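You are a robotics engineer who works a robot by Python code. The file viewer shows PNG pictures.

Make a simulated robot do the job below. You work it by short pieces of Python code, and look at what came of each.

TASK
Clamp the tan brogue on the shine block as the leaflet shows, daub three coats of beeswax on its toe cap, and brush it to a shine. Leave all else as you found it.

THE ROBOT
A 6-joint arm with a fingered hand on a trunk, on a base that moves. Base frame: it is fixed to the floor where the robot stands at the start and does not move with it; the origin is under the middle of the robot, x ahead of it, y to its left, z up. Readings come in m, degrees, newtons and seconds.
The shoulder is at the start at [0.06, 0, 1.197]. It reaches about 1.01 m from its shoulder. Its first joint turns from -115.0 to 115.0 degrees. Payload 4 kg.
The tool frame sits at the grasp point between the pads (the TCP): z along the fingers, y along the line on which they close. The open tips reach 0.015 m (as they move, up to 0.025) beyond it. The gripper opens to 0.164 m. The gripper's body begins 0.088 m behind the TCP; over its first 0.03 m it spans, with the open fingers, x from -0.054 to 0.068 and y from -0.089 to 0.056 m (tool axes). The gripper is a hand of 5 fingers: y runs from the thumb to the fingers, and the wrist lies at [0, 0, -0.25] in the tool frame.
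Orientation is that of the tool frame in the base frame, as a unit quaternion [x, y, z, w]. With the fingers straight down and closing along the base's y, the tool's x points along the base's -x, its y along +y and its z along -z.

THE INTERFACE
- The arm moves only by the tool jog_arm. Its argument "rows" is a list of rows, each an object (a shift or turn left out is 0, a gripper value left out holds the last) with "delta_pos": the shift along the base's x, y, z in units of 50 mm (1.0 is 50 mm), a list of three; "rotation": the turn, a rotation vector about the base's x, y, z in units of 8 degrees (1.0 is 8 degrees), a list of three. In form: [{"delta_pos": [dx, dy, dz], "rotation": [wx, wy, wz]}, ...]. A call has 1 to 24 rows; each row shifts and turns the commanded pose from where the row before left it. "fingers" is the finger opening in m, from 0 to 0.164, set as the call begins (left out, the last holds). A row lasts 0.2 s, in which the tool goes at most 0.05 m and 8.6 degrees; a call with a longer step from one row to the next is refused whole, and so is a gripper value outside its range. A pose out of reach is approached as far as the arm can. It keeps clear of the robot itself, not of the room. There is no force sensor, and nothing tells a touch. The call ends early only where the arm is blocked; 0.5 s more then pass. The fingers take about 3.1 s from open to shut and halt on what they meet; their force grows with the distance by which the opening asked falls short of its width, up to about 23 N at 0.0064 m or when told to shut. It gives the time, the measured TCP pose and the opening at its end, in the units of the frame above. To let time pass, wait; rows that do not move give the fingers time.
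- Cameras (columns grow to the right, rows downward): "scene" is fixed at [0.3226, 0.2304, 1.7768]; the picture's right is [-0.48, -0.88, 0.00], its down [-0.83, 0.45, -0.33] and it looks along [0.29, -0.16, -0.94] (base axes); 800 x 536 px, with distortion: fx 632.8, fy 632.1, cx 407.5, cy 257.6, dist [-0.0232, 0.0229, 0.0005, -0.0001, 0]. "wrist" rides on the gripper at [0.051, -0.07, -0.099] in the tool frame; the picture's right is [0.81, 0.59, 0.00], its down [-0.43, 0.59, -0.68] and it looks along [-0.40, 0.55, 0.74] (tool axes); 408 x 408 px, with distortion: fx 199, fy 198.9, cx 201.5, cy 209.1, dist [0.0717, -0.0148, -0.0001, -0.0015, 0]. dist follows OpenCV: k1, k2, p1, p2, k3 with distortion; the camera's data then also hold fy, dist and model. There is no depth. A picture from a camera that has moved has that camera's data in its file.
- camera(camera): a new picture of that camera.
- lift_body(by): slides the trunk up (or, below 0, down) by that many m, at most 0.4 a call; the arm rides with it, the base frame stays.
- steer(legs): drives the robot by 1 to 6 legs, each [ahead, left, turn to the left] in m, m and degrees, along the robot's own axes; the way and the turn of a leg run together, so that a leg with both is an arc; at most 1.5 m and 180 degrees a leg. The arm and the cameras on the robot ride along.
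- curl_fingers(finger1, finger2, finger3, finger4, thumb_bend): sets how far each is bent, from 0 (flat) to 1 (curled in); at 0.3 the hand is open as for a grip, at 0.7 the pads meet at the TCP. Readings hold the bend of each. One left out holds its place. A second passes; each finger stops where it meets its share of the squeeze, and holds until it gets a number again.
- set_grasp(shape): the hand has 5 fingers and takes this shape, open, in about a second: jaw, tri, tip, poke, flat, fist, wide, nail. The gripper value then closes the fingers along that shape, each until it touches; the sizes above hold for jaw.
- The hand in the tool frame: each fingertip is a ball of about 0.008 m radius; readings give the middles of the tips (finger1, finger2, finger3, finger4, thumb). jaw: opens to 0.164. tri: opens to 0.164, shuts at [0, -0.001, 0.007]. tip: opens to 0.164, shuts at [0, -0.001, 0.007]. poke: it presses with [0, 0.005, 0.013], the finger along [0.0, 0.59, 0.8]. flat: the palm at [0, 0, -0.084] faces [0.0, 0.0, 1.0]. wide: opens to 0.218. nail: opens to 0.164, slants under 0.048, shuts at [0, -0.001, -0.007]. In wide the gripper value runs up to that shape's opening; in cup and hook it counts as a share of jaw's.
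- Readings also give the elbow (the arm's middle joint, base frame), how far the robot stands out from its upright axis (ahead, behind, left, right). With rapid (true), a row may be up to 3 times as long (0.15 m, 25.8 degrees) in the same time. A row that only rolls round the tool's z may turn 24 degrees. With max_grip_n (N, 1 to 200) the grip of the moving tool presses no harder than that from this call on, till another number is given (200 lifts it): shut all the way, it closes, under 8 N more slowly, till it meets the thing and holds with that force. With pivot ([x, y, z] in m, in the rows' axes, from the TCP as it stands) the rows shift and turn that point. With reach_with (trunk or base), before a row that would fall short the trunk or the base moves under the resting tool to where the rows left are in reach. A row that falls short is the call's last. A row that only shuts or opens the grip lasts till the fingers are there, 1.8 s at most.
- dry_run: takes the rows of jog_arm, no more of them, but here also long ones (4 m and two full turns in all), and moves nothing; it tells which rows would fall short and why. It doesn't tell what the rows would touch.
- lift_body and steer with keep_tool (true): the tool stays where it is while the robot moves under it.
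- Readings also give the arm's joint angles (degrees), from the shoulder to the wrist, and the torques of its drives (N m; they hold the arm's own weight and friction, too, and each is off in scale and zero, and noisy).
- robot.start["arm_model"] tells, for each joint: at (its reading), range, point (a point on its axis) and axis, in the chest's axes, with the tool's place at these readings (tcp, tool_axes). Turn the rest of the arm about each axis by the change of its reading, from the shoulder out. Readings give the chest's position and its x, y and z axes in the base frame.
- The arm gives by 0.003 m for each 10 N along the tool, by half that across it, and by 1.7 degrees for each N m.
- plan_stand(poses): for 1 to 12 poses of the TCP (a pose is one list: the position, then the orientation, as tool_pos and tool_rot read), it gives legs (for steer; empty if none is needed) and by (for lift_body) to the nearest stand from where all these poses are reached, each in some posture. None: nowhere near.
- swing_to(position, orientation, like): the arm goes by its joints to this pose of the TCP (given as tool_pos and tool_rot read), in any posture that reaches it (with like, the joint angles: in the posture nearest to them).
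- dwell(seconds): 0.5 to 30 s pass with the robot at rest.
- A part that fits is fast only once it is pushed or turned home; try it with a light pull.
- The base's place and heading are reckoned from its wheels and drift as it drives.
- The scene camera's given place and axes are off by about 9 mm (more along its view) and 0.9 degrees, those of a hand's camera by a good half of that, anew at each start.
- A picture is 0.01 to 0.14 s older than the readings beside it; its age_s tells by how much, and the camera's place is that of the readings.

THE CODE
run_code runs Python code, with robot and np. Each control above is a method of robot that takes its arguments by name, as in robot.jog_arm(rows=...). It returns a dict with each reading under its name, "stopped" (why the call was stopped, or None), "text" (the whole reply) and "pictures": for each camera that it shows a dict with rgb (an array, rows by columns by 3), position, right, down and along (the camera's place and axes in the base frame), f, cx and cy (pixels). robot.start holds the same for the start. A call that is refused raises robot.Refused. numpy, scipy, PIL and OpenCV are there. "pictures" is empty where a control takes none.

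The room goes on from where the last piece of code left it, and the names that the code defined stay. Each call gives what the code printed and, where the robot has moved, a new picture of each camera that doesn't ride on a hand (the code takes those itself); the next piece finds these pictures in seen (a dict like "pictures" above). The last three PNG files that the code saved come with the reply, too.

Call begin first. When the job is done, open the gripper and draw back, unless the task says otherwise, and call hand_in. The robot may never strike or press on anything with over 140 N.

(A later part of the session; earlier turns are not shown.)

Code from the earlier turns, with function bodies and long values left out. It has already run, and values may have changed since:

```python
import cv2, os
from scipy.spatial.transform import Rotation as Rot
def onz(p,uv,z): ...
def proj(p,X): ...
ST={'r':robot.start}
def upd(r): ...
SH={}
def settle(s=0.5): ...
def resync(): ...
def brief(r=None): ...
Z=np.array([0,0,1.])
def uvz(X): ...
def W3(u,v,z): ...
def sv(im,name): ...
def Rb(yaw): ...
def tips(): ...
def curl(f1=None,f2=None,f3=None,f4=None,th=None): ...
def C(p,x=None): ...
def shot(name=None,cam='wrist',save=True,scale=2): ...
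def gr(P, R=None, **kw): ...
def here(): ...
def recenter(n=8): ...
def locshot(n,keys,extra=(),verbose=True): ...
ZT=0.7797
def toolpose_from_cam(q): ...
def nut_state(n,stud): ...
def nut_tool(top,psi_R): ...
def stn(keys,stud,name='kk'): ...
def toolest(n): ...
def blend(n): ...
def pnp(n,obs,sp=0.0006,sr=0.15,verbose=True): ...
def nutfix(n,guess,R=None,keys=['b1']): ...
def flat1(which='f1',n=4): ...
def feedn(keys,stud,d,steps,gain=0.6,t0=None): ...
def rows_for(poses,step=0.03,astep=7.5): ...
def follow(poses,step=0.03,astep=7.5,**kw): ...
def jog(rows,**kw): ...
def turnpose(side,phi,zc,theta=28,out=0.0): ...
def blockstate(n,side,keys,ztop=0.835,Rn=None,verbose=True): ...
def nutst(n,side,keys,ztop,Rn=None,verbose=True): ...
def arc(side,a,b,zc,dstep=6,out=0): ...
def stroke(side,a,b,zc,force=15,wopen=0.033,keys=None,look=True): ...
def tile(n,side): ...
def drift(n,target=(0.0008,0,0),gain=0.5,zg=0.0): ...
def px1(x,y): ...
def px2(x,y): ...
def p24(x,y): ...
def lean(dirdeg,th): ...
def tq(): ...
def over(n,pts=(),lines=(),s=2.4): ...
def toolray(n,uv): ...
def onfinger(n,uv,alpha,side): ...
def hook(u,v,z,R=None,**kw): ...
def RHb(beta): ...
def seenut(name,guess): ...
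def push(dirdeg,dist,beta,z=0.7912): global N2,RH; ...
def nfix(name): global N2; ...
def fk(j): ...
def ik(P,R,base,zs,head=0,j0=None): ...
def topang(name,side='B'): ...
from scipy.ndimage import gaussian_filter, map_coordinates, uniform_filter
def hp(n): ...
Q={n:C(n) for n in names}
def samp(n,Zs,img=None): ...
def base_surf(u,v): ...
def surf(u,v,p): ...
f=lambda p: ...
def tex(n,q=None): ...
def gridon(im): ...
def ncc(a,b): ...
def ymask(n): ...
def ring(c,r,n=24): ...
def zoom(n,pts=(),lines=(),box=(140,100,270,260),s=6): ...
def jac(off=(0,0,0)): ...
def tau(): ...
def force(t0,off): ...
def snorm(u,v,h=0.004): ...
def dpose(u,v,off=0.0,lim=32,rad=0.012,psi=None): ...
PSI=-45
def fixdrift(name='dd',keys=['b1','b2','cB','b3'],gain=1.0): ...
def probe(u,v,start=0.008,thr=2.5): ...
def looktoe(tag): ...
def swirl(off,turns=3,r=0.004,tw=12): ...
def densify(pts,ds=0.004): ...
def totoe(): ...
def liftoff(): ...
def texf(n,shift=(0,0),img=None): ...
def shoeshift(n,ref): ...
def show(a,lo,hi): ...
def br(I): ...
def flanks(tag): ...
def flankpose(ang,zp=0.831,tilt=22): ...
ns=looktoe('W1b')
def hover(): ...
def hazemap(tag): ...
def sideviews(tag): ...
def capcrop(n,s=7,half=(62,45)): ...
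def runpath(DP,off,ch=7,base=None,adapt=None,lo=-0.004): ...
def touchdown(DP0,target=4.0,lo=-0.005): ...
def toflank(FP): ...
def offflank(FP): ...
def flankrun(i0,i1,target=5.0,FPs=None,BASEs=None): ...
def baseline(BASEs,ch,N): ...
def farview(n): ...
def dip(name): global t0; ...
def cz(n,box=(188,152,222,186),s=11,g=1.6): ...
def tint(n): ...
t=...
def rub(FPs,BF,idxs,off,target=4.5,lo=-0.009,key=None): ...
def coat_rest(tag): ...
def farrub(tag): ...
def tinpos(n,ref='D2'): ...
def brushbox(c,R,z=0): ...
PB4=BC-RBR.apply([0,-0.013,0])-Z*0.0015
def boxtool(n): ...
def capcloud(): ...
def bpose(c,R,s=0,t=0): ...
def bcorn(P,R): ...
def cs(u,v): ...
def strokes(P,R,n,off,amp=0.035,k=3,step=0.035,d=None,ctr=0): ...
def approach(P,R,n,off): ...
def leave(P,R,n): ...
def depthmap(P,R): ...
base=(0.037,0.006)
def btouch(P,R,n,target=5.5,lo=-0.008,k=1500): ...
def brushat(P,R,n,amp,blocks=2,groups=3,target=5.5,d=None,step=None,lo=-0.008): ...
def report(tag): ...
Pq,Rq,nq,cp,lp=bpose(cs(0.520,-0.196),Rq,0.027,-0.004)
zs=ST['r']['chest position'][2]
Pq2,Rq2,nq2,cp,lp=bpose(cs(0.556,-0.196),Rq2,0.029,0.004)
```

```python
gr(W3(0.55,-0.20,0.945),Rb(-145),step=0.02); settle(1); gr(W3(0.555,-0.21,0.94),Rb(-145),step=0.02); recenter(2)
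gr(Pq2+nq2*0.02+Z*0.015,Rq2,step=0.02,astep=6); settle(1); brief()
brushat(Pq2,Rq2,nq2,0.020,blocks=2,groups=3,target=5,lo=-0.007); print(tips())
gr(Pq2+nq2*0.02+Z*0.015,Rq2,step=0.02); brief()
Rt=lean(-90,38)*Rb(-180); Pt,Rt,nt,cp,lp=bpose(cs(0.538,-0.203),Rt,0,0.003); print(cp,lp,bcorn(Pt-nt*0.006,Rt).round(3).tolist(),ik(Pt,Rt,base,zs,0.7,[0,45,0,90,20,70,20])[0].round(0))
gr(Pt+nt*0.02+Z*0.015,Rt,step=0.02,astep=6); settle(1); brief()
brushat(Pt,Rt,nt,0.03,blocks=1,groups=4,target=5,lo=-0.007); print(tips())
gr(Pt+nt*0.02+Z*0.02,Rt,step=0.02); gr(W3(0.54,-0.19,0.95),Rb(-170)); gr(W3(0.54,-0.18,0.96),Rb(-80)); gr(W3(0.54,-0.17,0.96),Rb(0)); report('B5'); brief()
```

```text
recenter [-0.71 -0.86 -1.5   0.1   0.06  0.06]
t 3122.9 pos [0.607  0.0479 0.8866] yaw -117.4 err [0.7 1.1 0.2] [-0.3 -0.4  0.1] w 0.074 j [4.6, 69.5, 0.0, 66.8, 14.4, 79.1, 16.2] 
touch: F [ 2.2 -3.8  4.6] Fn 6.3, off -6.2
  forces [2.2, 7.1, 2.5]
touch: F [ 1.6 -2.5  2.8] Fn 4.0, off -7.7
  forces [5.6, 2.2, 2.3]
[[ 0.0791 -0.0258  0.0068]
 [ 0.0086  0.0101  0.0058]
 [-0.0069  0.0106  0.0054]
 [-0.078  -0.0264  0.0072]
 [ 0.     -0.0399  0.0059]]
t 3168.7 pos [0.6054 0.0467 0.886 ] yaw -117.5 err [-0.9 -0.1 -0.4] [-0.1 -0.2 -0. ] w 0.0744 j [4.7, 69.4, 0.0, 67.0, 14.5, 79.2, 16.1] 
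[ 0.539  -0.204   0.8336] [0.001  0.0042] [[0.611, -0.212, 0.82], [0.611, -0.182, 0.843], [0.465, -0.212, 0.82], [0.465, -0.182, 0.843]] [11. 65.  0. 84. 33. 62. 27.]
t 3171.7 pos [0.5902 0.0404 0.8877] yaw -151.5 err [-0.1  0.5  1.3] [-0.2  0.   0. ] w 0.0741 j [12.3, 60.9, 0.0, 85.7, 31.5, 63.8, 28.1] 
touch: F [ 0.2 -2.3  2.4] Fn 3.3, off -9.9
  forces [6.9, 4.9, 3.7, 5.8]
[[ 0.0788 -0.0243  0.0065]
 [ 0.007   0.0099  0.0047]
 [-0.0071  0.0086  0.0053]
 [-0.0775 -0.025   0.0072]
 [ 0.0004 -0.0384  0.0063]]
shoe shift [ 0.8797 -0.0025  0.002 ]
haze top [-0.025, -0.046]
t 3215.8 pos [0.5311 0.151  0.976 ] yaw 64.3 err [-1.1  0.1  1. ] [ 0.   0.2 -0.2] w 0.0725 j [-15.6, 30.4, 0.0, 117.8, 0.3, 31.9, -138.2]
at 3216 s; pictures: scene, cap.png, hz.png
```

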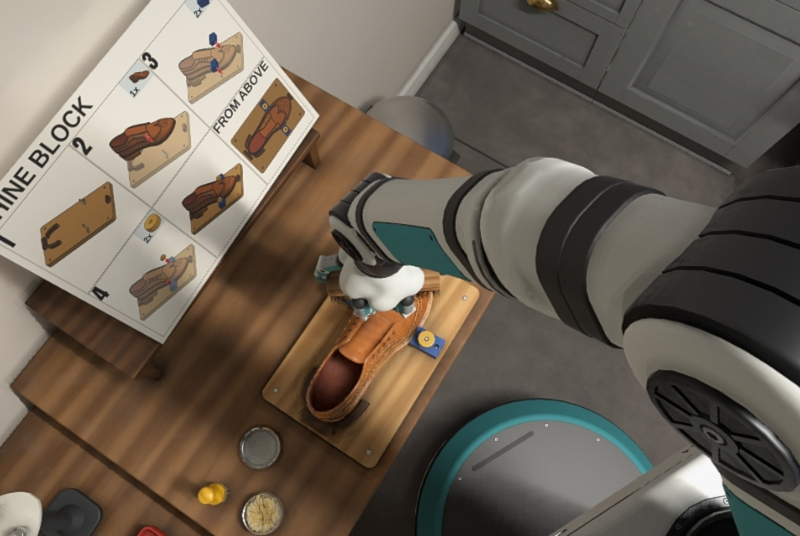

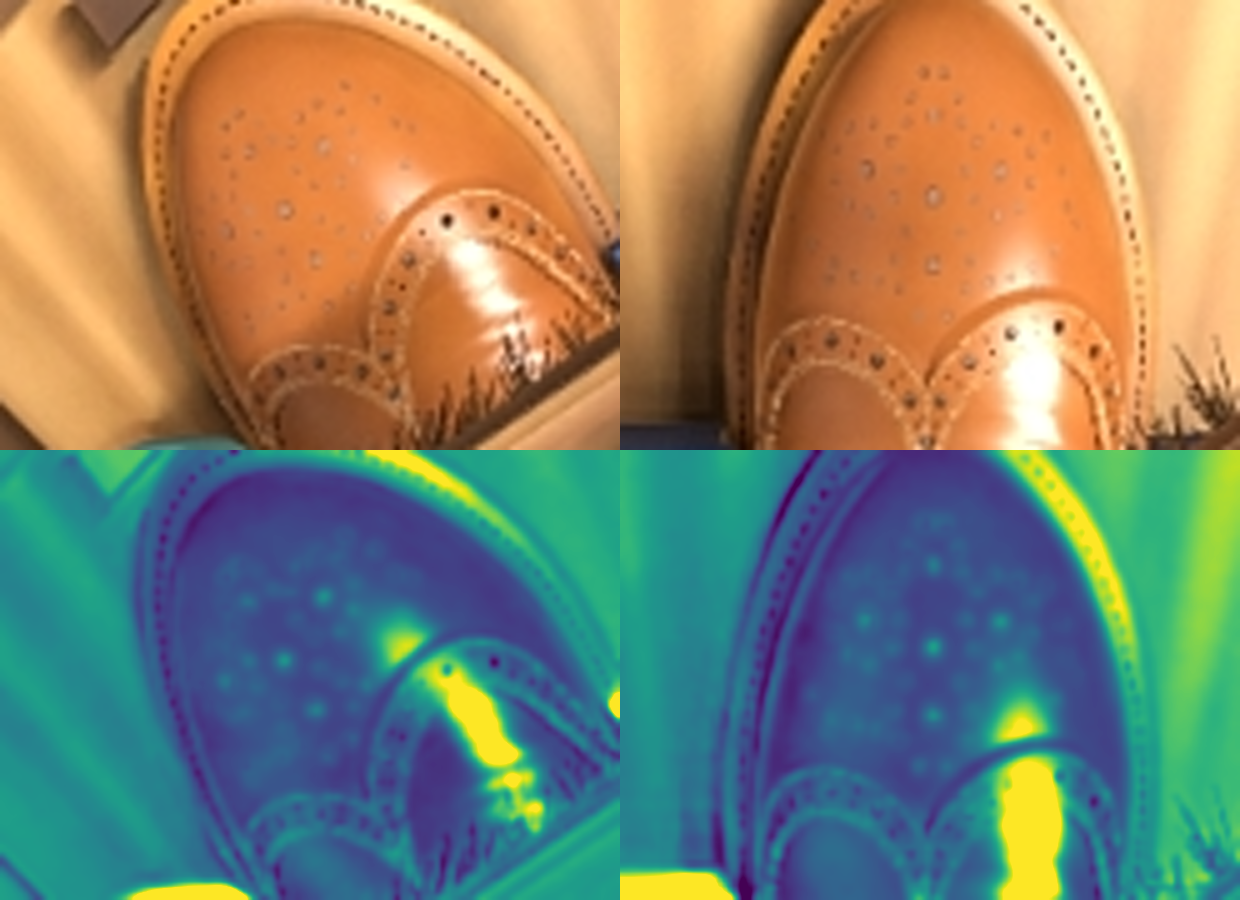

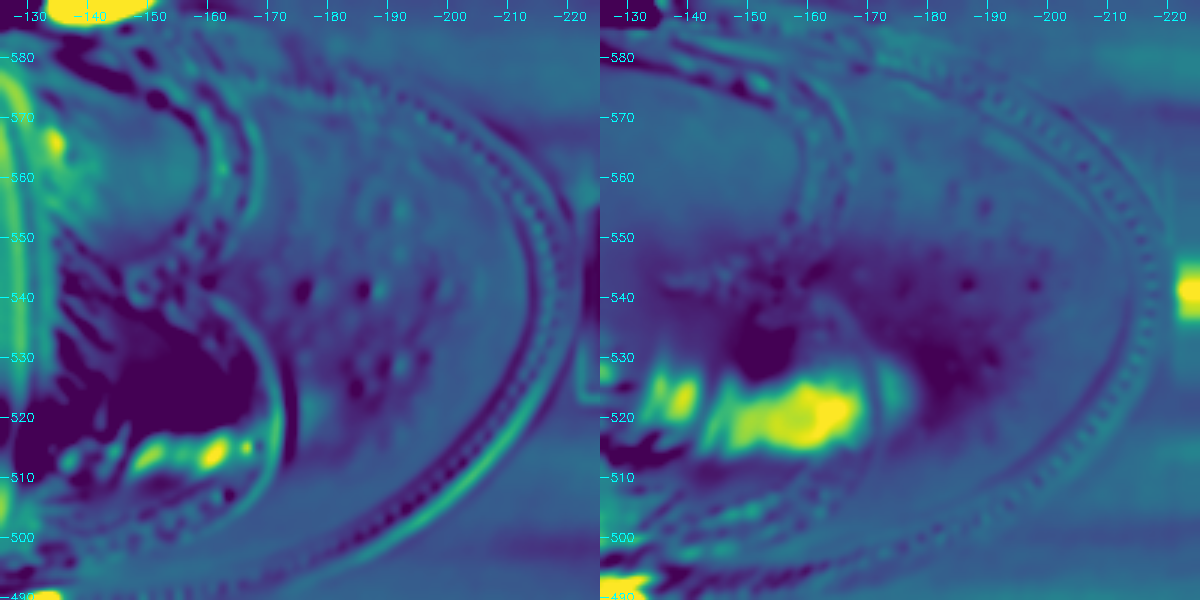

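```python
gr(W3(0.54,-0.17,0.975),Rb(0)); settle(1); shot('c9',save=False)
a=over('c1',lines=[boxtool('c1')],s=3); b=over('c9',lines=[boxtool('c9')],s=3); sv(np.hstack([a[150:850,250:1000],b[150:850,250:1000]]),'c9'); print(tips())
farview('fv1'); sv(capcrop('fv1',6,(75,55)),'fv1'); sv(cv2.resize(SH['fv1']['rgb'],None,fx=2,fy=2,interpolation=cv2.INTER_CUBIC),'fv1f')
```

```text
[[ 0.0793 -0.0249  0.0066]
 [ 0.007   0.0099  0.0047]
 [-0.0071  0.0086  0.0053]
 [-0.0775 -0.025   0.0072]
 [ 0.0004 -0.0384  0.0063]]
at 3235 s; pictures: scene, c9.png, fv1.png, fv1f.png
```

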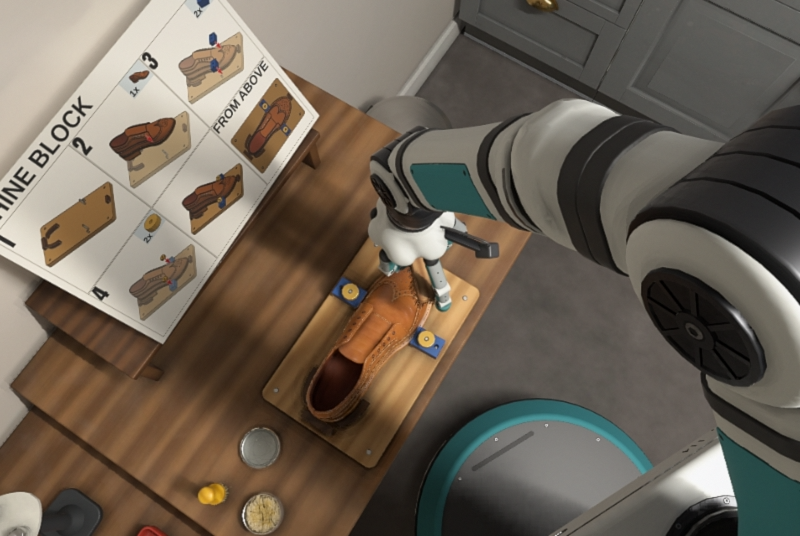

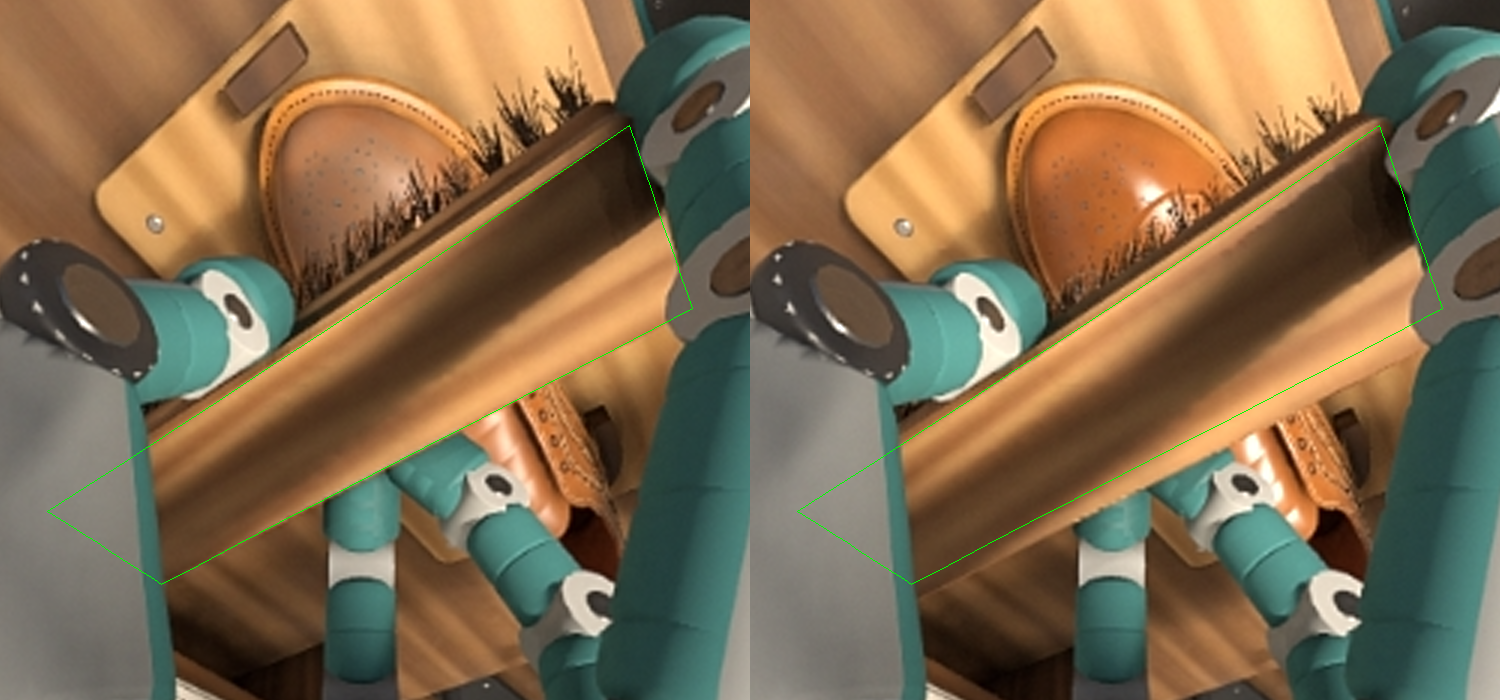

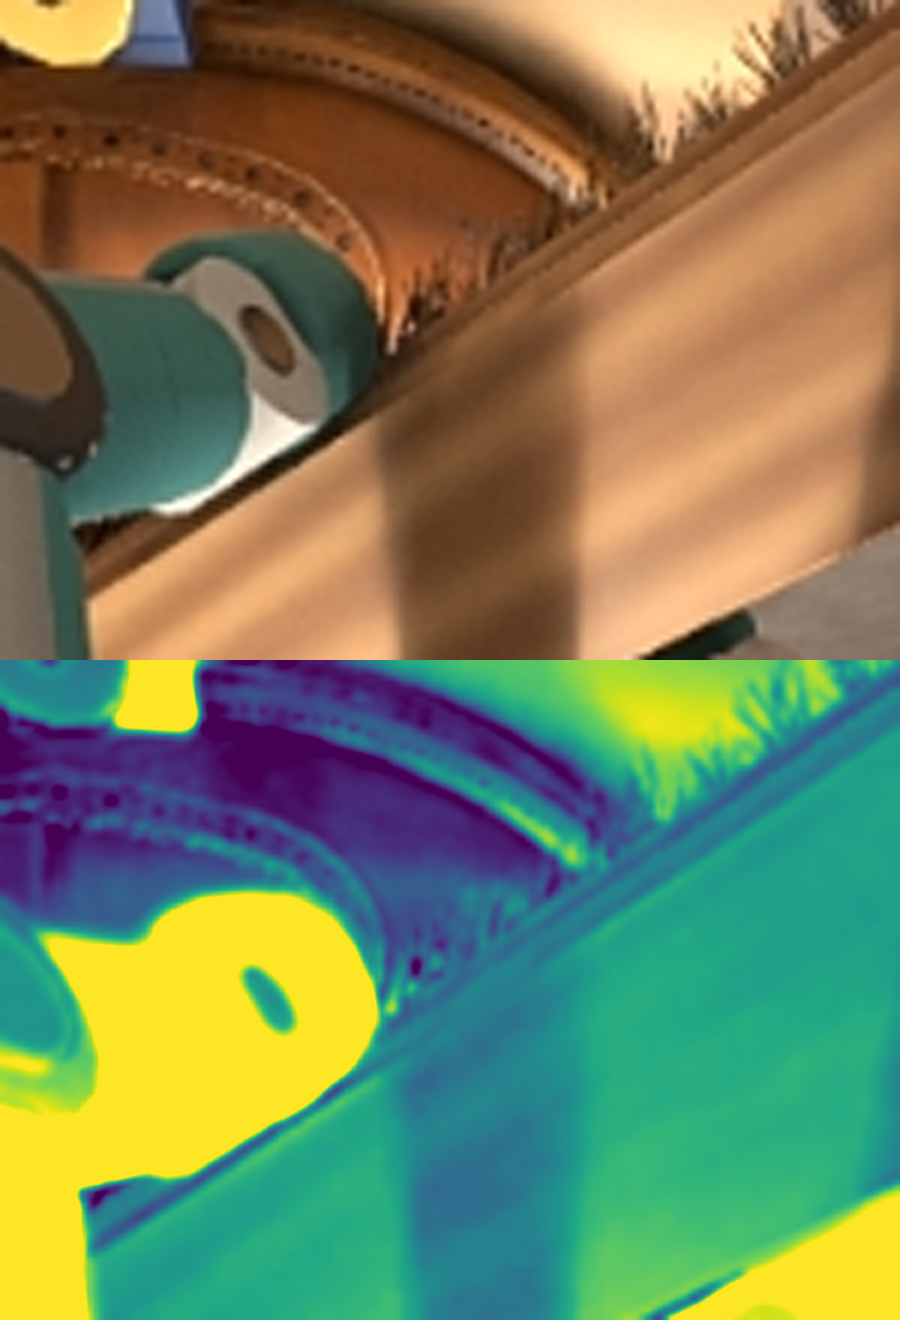

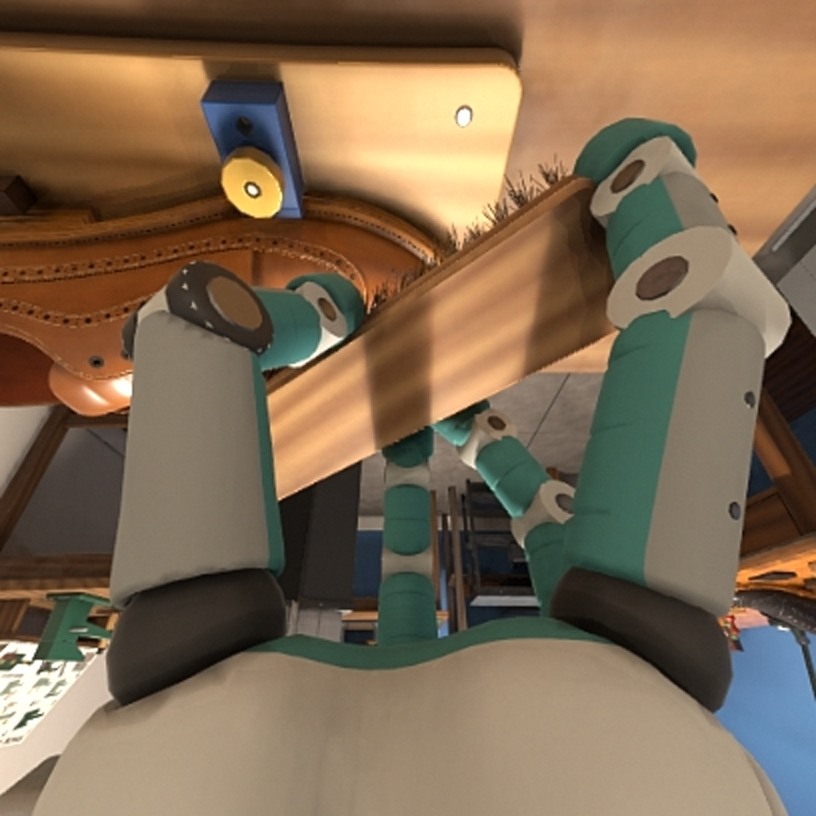

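```python
def rayt(n,uv):
    q=C(n); P,R=toolpose_from_cam(q); X=np.ravel(onz(q,np.array(uv,float),0.5)); o=np.array(q['position']); return R.inv().apply(o-P),R.inv().apply((X-o)/np.linalg.norm(X-o))
def ony(n,uv,y):
    o,d=rayt(n,uv); return o+d*(y-o[1])/d[1]
for n_,pts_,y in [('c1',[(165,582),(400,462),(660,325)],0.005),('c9',[(170,594),(400,488),(660,358)],0.004),('c1',[(160,437),(400,275),(620,128)],-0.032),('c9',[(160,437),(400,275),(620,128)],-0.0315)]:
    print(n_,[ (ony(n_,((x+250+.5)/3-.5,(yy+150+.5)/3-.5),y)*1000).round(1).tolist() for x,yy in pts_])
print(uvz(PB4))
```

```text
c1 [[-71.5, 5.0, -1.6], [7.9, 5.0, -2.3], [67.2, 5.0, -1.6]]
c9 [[-66.1, 4.0, -8.7], [7.9, 4.0, -11.9], [63.9, 4.0, -11.6]]
c1 [[-32.9, -32.0, -0.9], [31.7, -32.0, 0.6], [72.0, -32.0, -0.3]]
c9 [[-33.9, -31.5, 0.3], [31.4, -31.5, 1.9], [72.2, -31.5, 0.9]]
[ 0.6935 -0.0094  0.815 ]
at 3235 s; pictures: none, as the robot has not moved
```

```python
RBT=Rot.from_rotvec([-16,0,0],degrees=True); BF2=np.array([0,-0.0135,-0.005])+RBT.apply([0,0,0.0368])
Rs=Rb(0)*RBT.inv(); Ps=W3(0.58,-0.325,ZT)-Rs.apply(BF2); print(uvz(Ps),ik(Ps,Rs,base,zs,0.7,[10,45,0,100,-20,40,-110])[0].round(0))
gr(W3(0.57,-0.30,0.95),Rb(0)); gr(Ps+Z*0.04,Rs,step=0.02); gr(Ps+Z*0.015,Rs,step=0.01); settle(1); brief(); t0=tau(); shot('d0',save=False); sv(over('d0'),'d0'); s=shot('sd0','scene')
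```

```text
[ 0.58   -0.3134  0.808 ] [ -3.  62.   0.  92. -39.  24. -79.]
t 3241.9 pos [ 0.662  -0.0001  0.8203] yaw 28.6 err [ 2.3 -0.2 -2.7] [0.3 0.1 0.1] w 0.0727 j [-3.2, 59.8, 0.0, 94.0, -37.4, 23.9, -80.5]
at 3242 s; pictures: scene, d0.png, sd0.png
```

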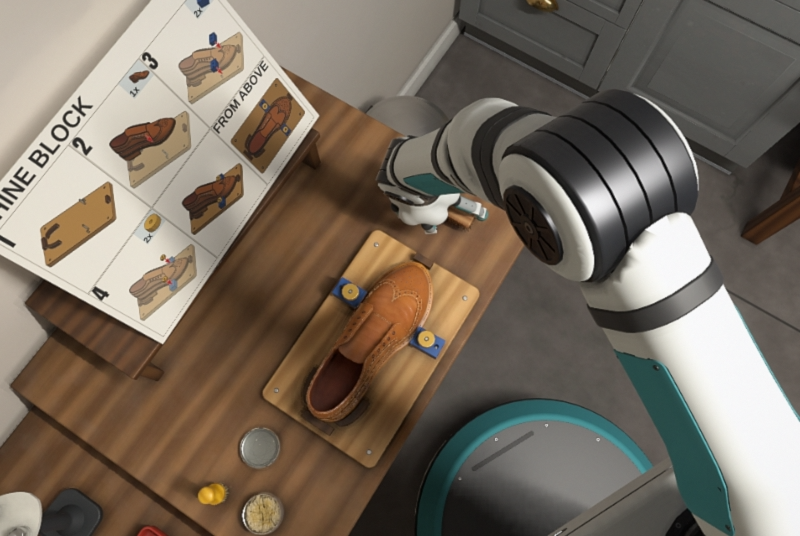

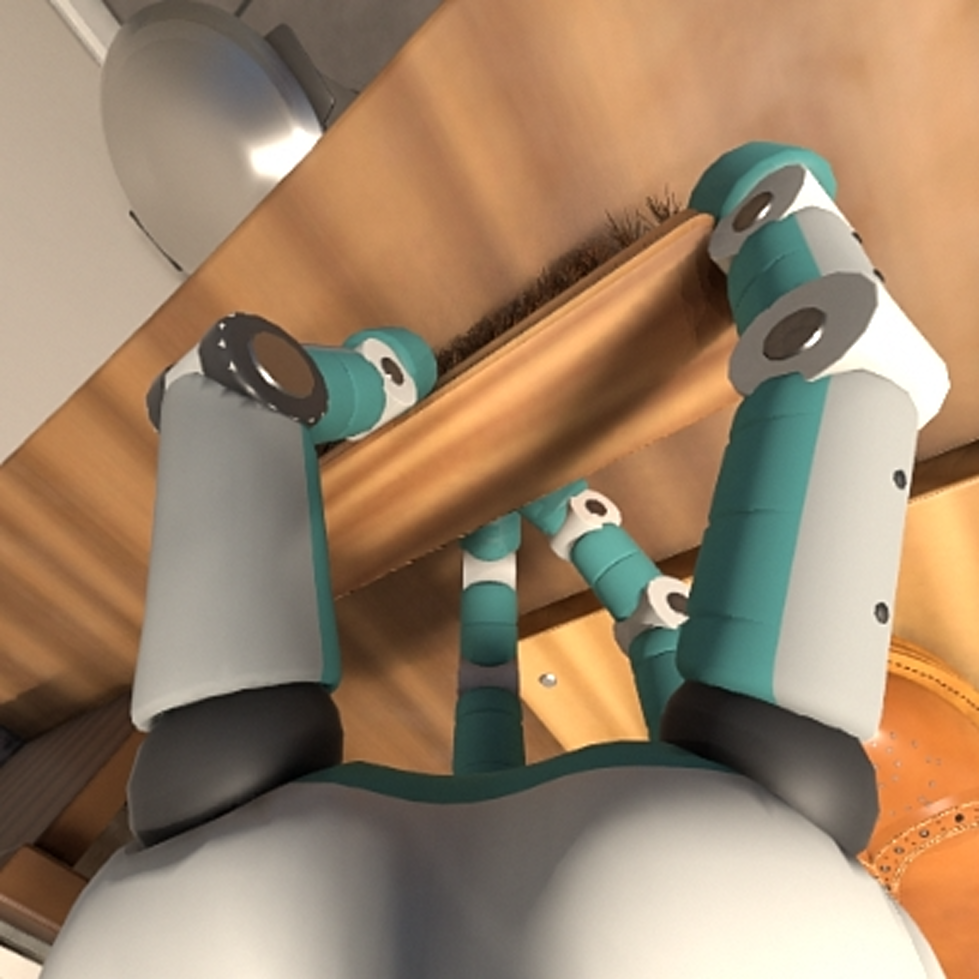

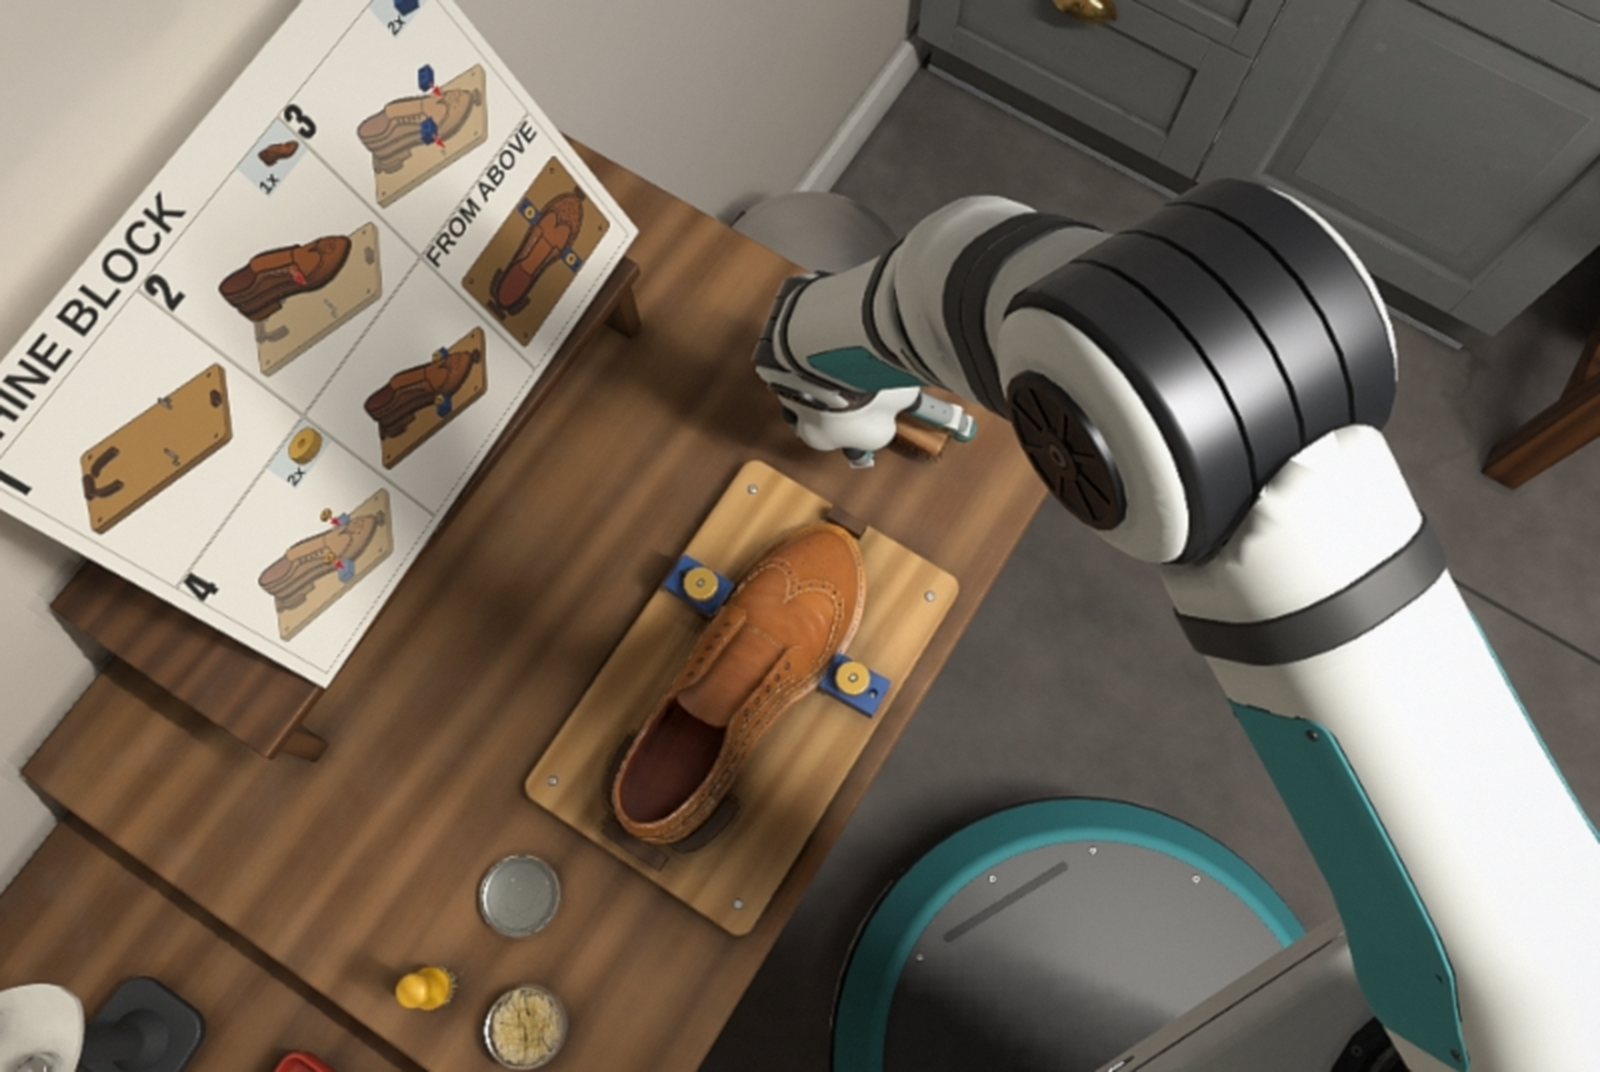

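```python
off=0.012
while off>-0.004:
    off-=0.0015; gr(Ps+Z*off,Rs,step=0.004); F=force(t0,BF2); print(round(off*1000,1),F.round(1),end=' | ')
    if F[2]>1.8: break
curl(f1=0.26,f2=0.60,f3=0.60,f4=0.26,th=0.46); print(); print(tips(),ST['r']['bend'],force(t0,BF2).round(1))
shot('d1',save=False); sv(over('d1'),'d1')
```

```text
10.5 [-0.1  0.3  0.3] | 9.0 [ 0.   0.1 -0.4] | 7.5 [ 0.2 -0.3 -0.7] | 6.0 [-0.  -0.1 -0.6] | 4.5 [-0.  -0.1 -0.4] | 3.0 [-0.1 -0.1 -0.7] | 1.5 [ 0.  -0.9 -1.1] | 0.0 [-0.1  0.1 -0.2] | -1.5 [ 0.1 -0.5 -0.8] | -3.0 [ 0.6 -1.4  1.1] | -4.5 [ 0.8 -0.7  4. ] | 
[[ 0.0891 -0.0285  0.0051]
 [ 0.016   0.0208  0.0061]
 [-0.0155  0.0205  0.0058]
 [-0.0891 -0.0287  0.0044]
 [ 0.0005 -0.0572  0.0056]] [0.27, 0.61, 0.61, 0.27, 0.46] [ 0.1 -0.1 -0.1]
at 3255 s; pictures: scene, d1.png
```

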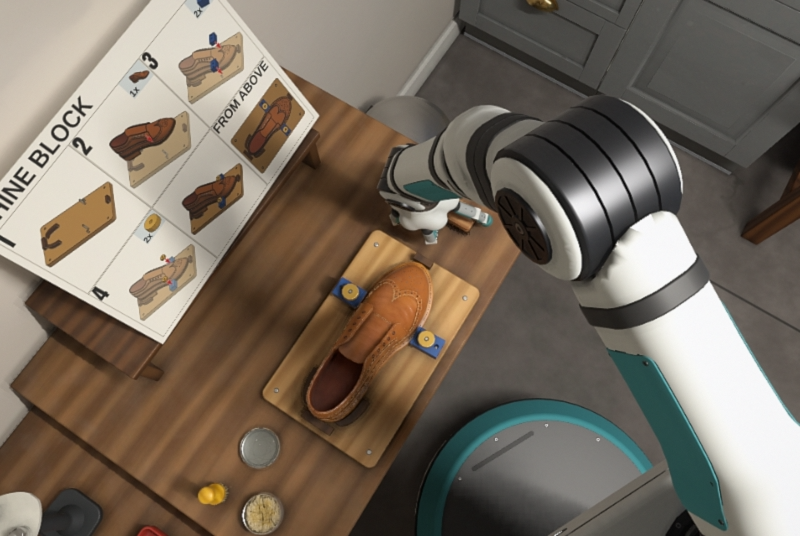

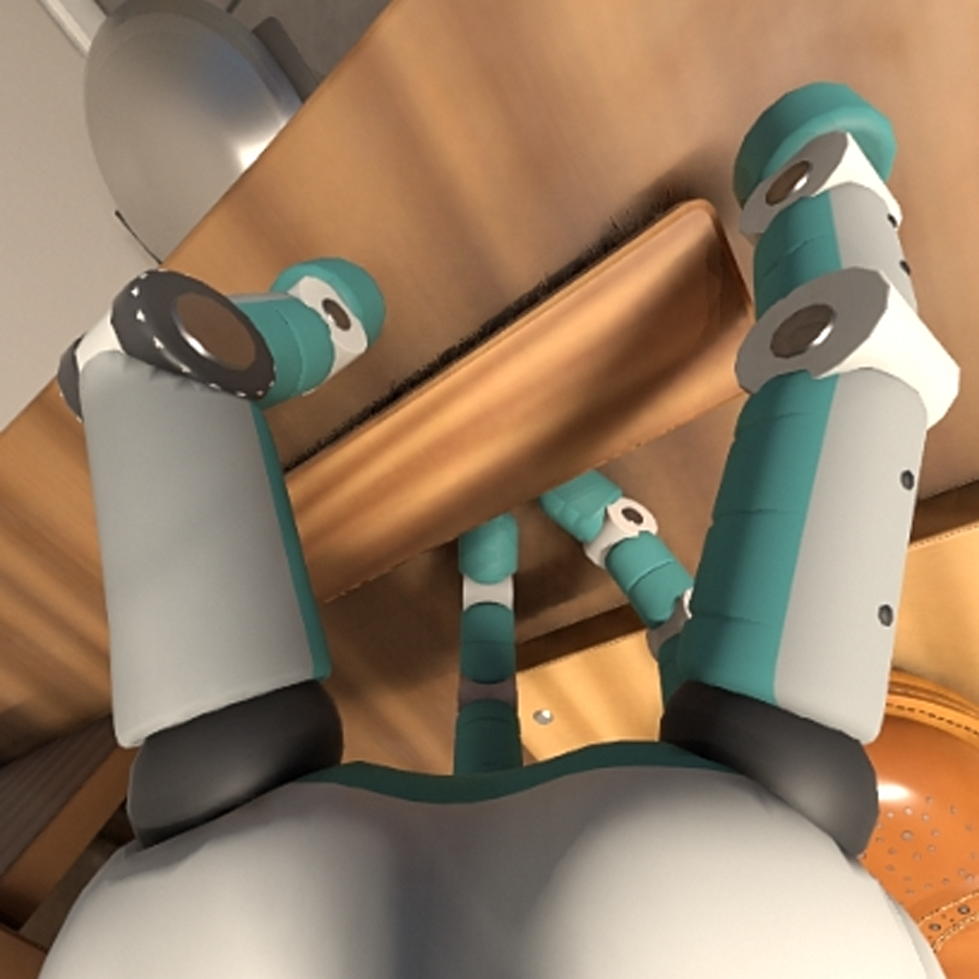

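```python
P,R=here(); gr(P+W3(0,0.003,0.03),R,step=0.008); gr(W3(0.57,-0.29,0.92),Rb(0),step=0.02); settle(1); shot('d2',save=False)
curl(f1=.3,f2=.3,f3=.3,f4=.3,th=.3)
gr(W3(0.54,-0.19,0.96),Rb(-45)); ns=sideviews('F1'); 
sv(np.hstack([capcrop(n_,4,(66,50)) for n_ in ns]),'cap'); sv(over('d2'),'d2'); print([k for k in SH if k.endswith('_s2')])
```

```text
Traceback (most recent call last):
  File "code226", line 3, in <module>
    gr(W3(0.54,-0.19,0.96),Rb(-45)); ns=sideviews('F1');
                                        ~~~~~~~~~^^^^^^
  File "code180", line 3, in sideviews
    V3=[(lookpose(W3(0.52,-0.18,0.832),0.15,-54+TH,0,v=120),'near'),(lookpose(W3(0.54,-0.20,0.832),0.15,36+TH,0,v=120),'tip')]
         ~~~~~~~~^^^^^^^^^^^^^^^^^^^^^^^^^^^^^^^^^^^^^^^^^^
  File "code11", line 7, in lookpose
    R=Rt(yaw,tilt); d=CA+CD*(v-209)/199; d/=np.linalg.norm(d)
TypeError: 'scipy.spatial.transform._rotation.Rotation' object is not callable
at 3263 s; pictures: scene
```

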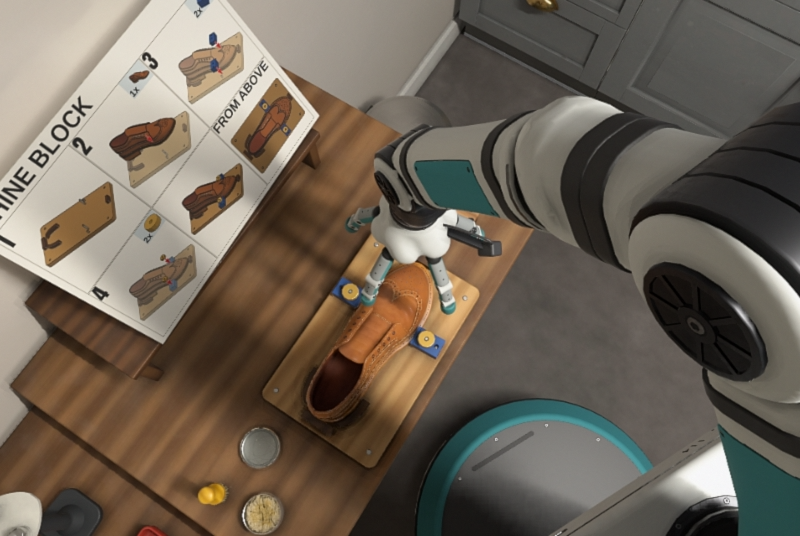

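```python
def sideviews(tag):
    out=[]
    for k,(P,R) in enumerate([(W3(0.52,-0.185,0.955),lean(180,14)*Rb(-54)),(W3(0.54,-0.20,0.955),lean(-90,22)*Rb(36)),(W3(0.56,-0.185,0.955),lean(0,14)*Rb(-234))]):
        if k==2: gr(W3(0.54,-0.185,0.96),Rb(-54)); gr(W3(0.54,-0.185,0.96),Rb(-144))
        P=P+R.apply([0,0,-1])*[1,1,0]*0.12-Z*0.02
        gr(P,R,step=0.03); settle(0.8); n='%s_s%d'%(tag,k); shot(n,save=False); Q[n]=locshot(n,['b1','b2','cB','cA'],verbose=False); out.append(n); print(ST['r']['joint angles'])
    gr(W3(0.54,-0.185,0.96),Rb(-144)); gr(W3(0.54,-0.185,0.96),Rb(PSI))
    return out
gr(W3(0.54,-0.19,1.09),Rb(-45)); upd(robot.lift_body(by=-0.12)); settle(1.5); resync(); gr(W3(0.54,-0.19,0.96),Rb(-45)); settle(1); gr(W3(0.54,-0.185,0.965),Rb(-45)); recenter(2); zs=ST['r']['chest position'][2]
ns=sideviews('F1')
sv(np.hstack([capcrop(n_,4,(66,50)) for n_ in ns]),'cap'); sv(over('d2'),'d2'); old=[k for k in SH if k.endswith('_s2')]; print(old)
t=old[-2][:-3]; sv(np.hstack([capcrop(t+'_s%d'%k,4,(66,50)) for k in range(3)]),'capold')
```

```text
recenter [-1.47 -0.46 -1.85  0.08 -0.24 -0.22]
[-2.5, 11.7, 0.0, 132.9, 14.8, 23.4, -74.7]
[7.0, 33.8, 0.0, 99.5, 19.9, 61.0, -172.6]
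[-11.5, 37.0, 0.0, 92.2, -3.8, 64.3, 129.4]
['W1c_s2', 'W1d_s2', 'W1e_s2', 'W1f_s2', 'F1_s2']
Traceback (most recent call last):
  File "code227", line 12, in <module>
    t=old[-2][:-3]; sv(np.hstack([capcrop(t+'_s%d'%k,4,(66,50)) for k in range(3)]),'capold')
                                  ~~~~~~~^^^^^^^^^^^^^^^^^^^^^^
  File "code180", line 11, in capcrop
    c=proj(Q[n],W3(0.538,-0.178,0.83))[0].astype(int); x0,y0=max(c[0]-half[0],0),max(c[1]-half[1],0); im=SH[n]['rgb'][y0:y0+2*half[1],x0:x0+2*half[0]]
           ~^^^
KeyError: 'W1f_s0'
at 3297 s; pictures: scene, cap.png, d2.png
```

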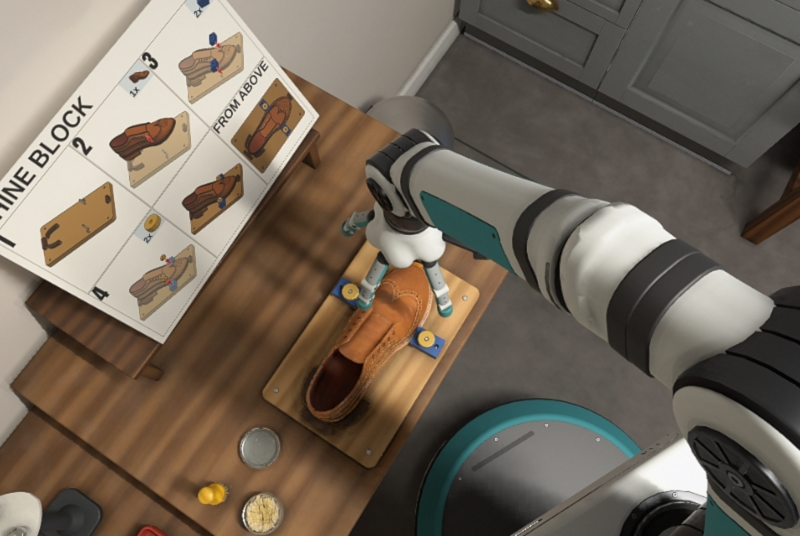

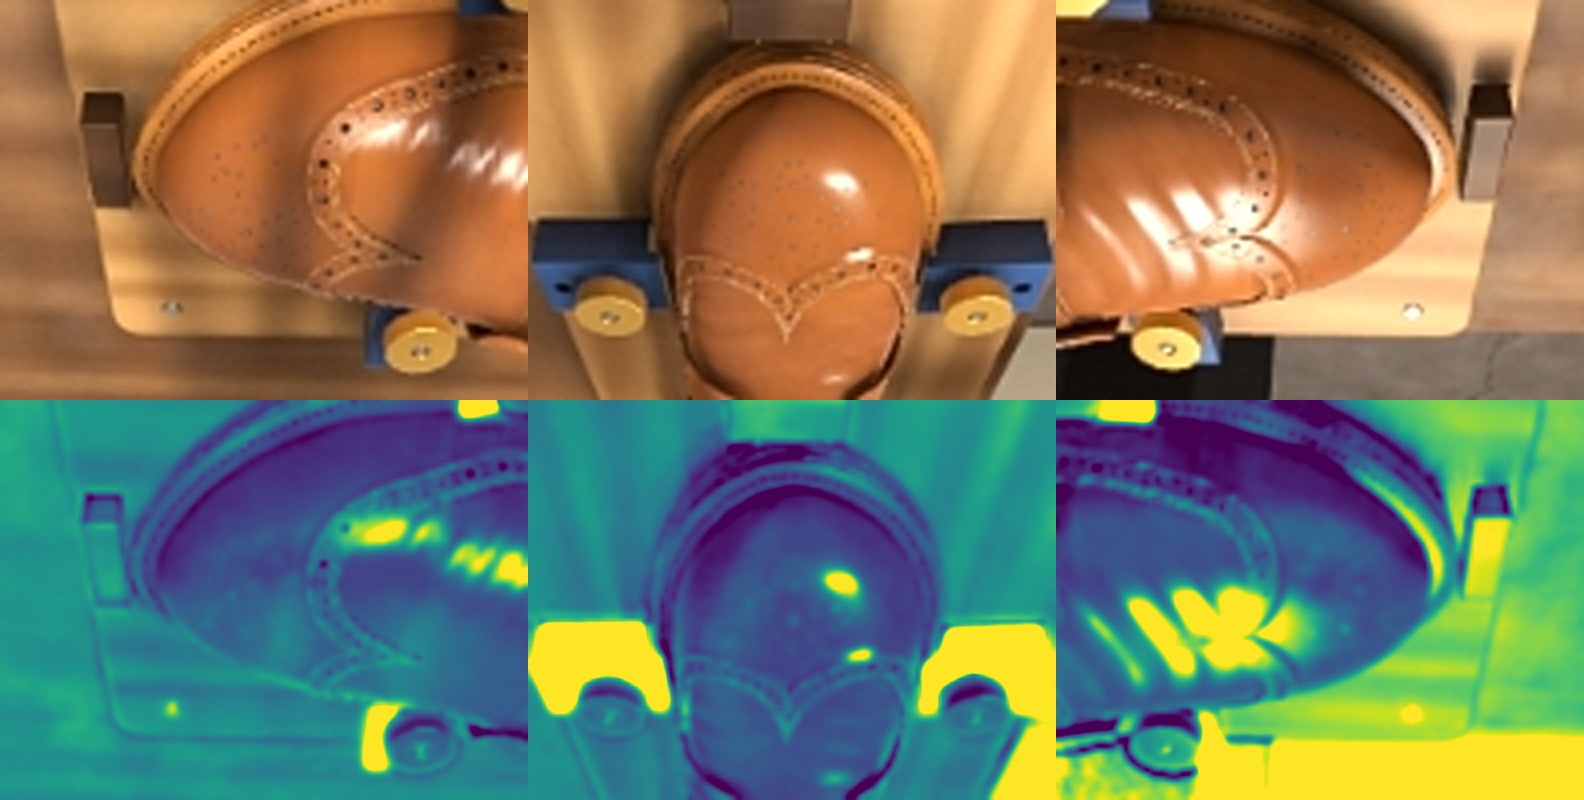

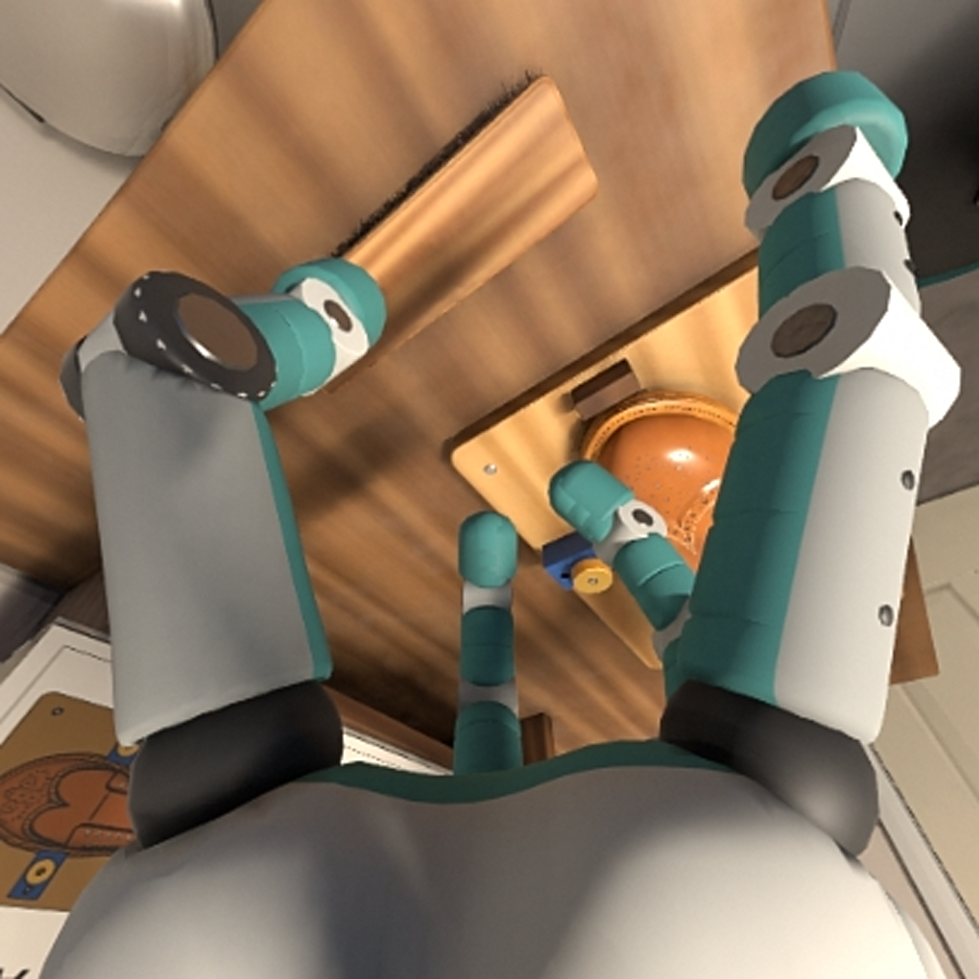

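```python
def cc2(n,s=7,half=(56,36),lo=0.12,hi=0.42):
    c=proj(Q[n],W3(0.555 if n.endswith('2') else 0.52,-0.174,0.83))[0].astype(int); x0,y0=max(c[0]-half[0],0),max(c[1]-half[1],0); im=SH[n]['rgb'][y0:y0+2*half[1],x0:x0+2*half[0]]
    a=cv2.resize(im,None,fx=s,fy=s,interpolation=cv2.INTER_CUBIC); f=gaussian_filter(im[...,2].astype(float),1)/gaussian_filter(im[...,0].astype(float)+1,1)
    b=cv2.applyColorMap(np.clip((cv2.resize(f,None,fx=s,fy=s,interpolation=cv2.INTER_CUBIC)-lo)/(hi-lo)*255,0,255).astype(np.uint8),cv2.COLORMAP_VIRIDIS)[...,::-1]
    return np.vstack([a,b])
sv(np.hstack([cc2('W1f_s2'),cc2('F1_s2')]),'far')
k0=[k for k in Q if k.endswith('_s0')]; print(k0); sv(np.hstack([cc2(k0[-2]),cc2('F1_s0')]),'near')
```

```text
['W1c_s0', 'W1d_s0', 'W1e_s0', 'F1_s0']
at 3297 s; pictures: far.png, near.png
```

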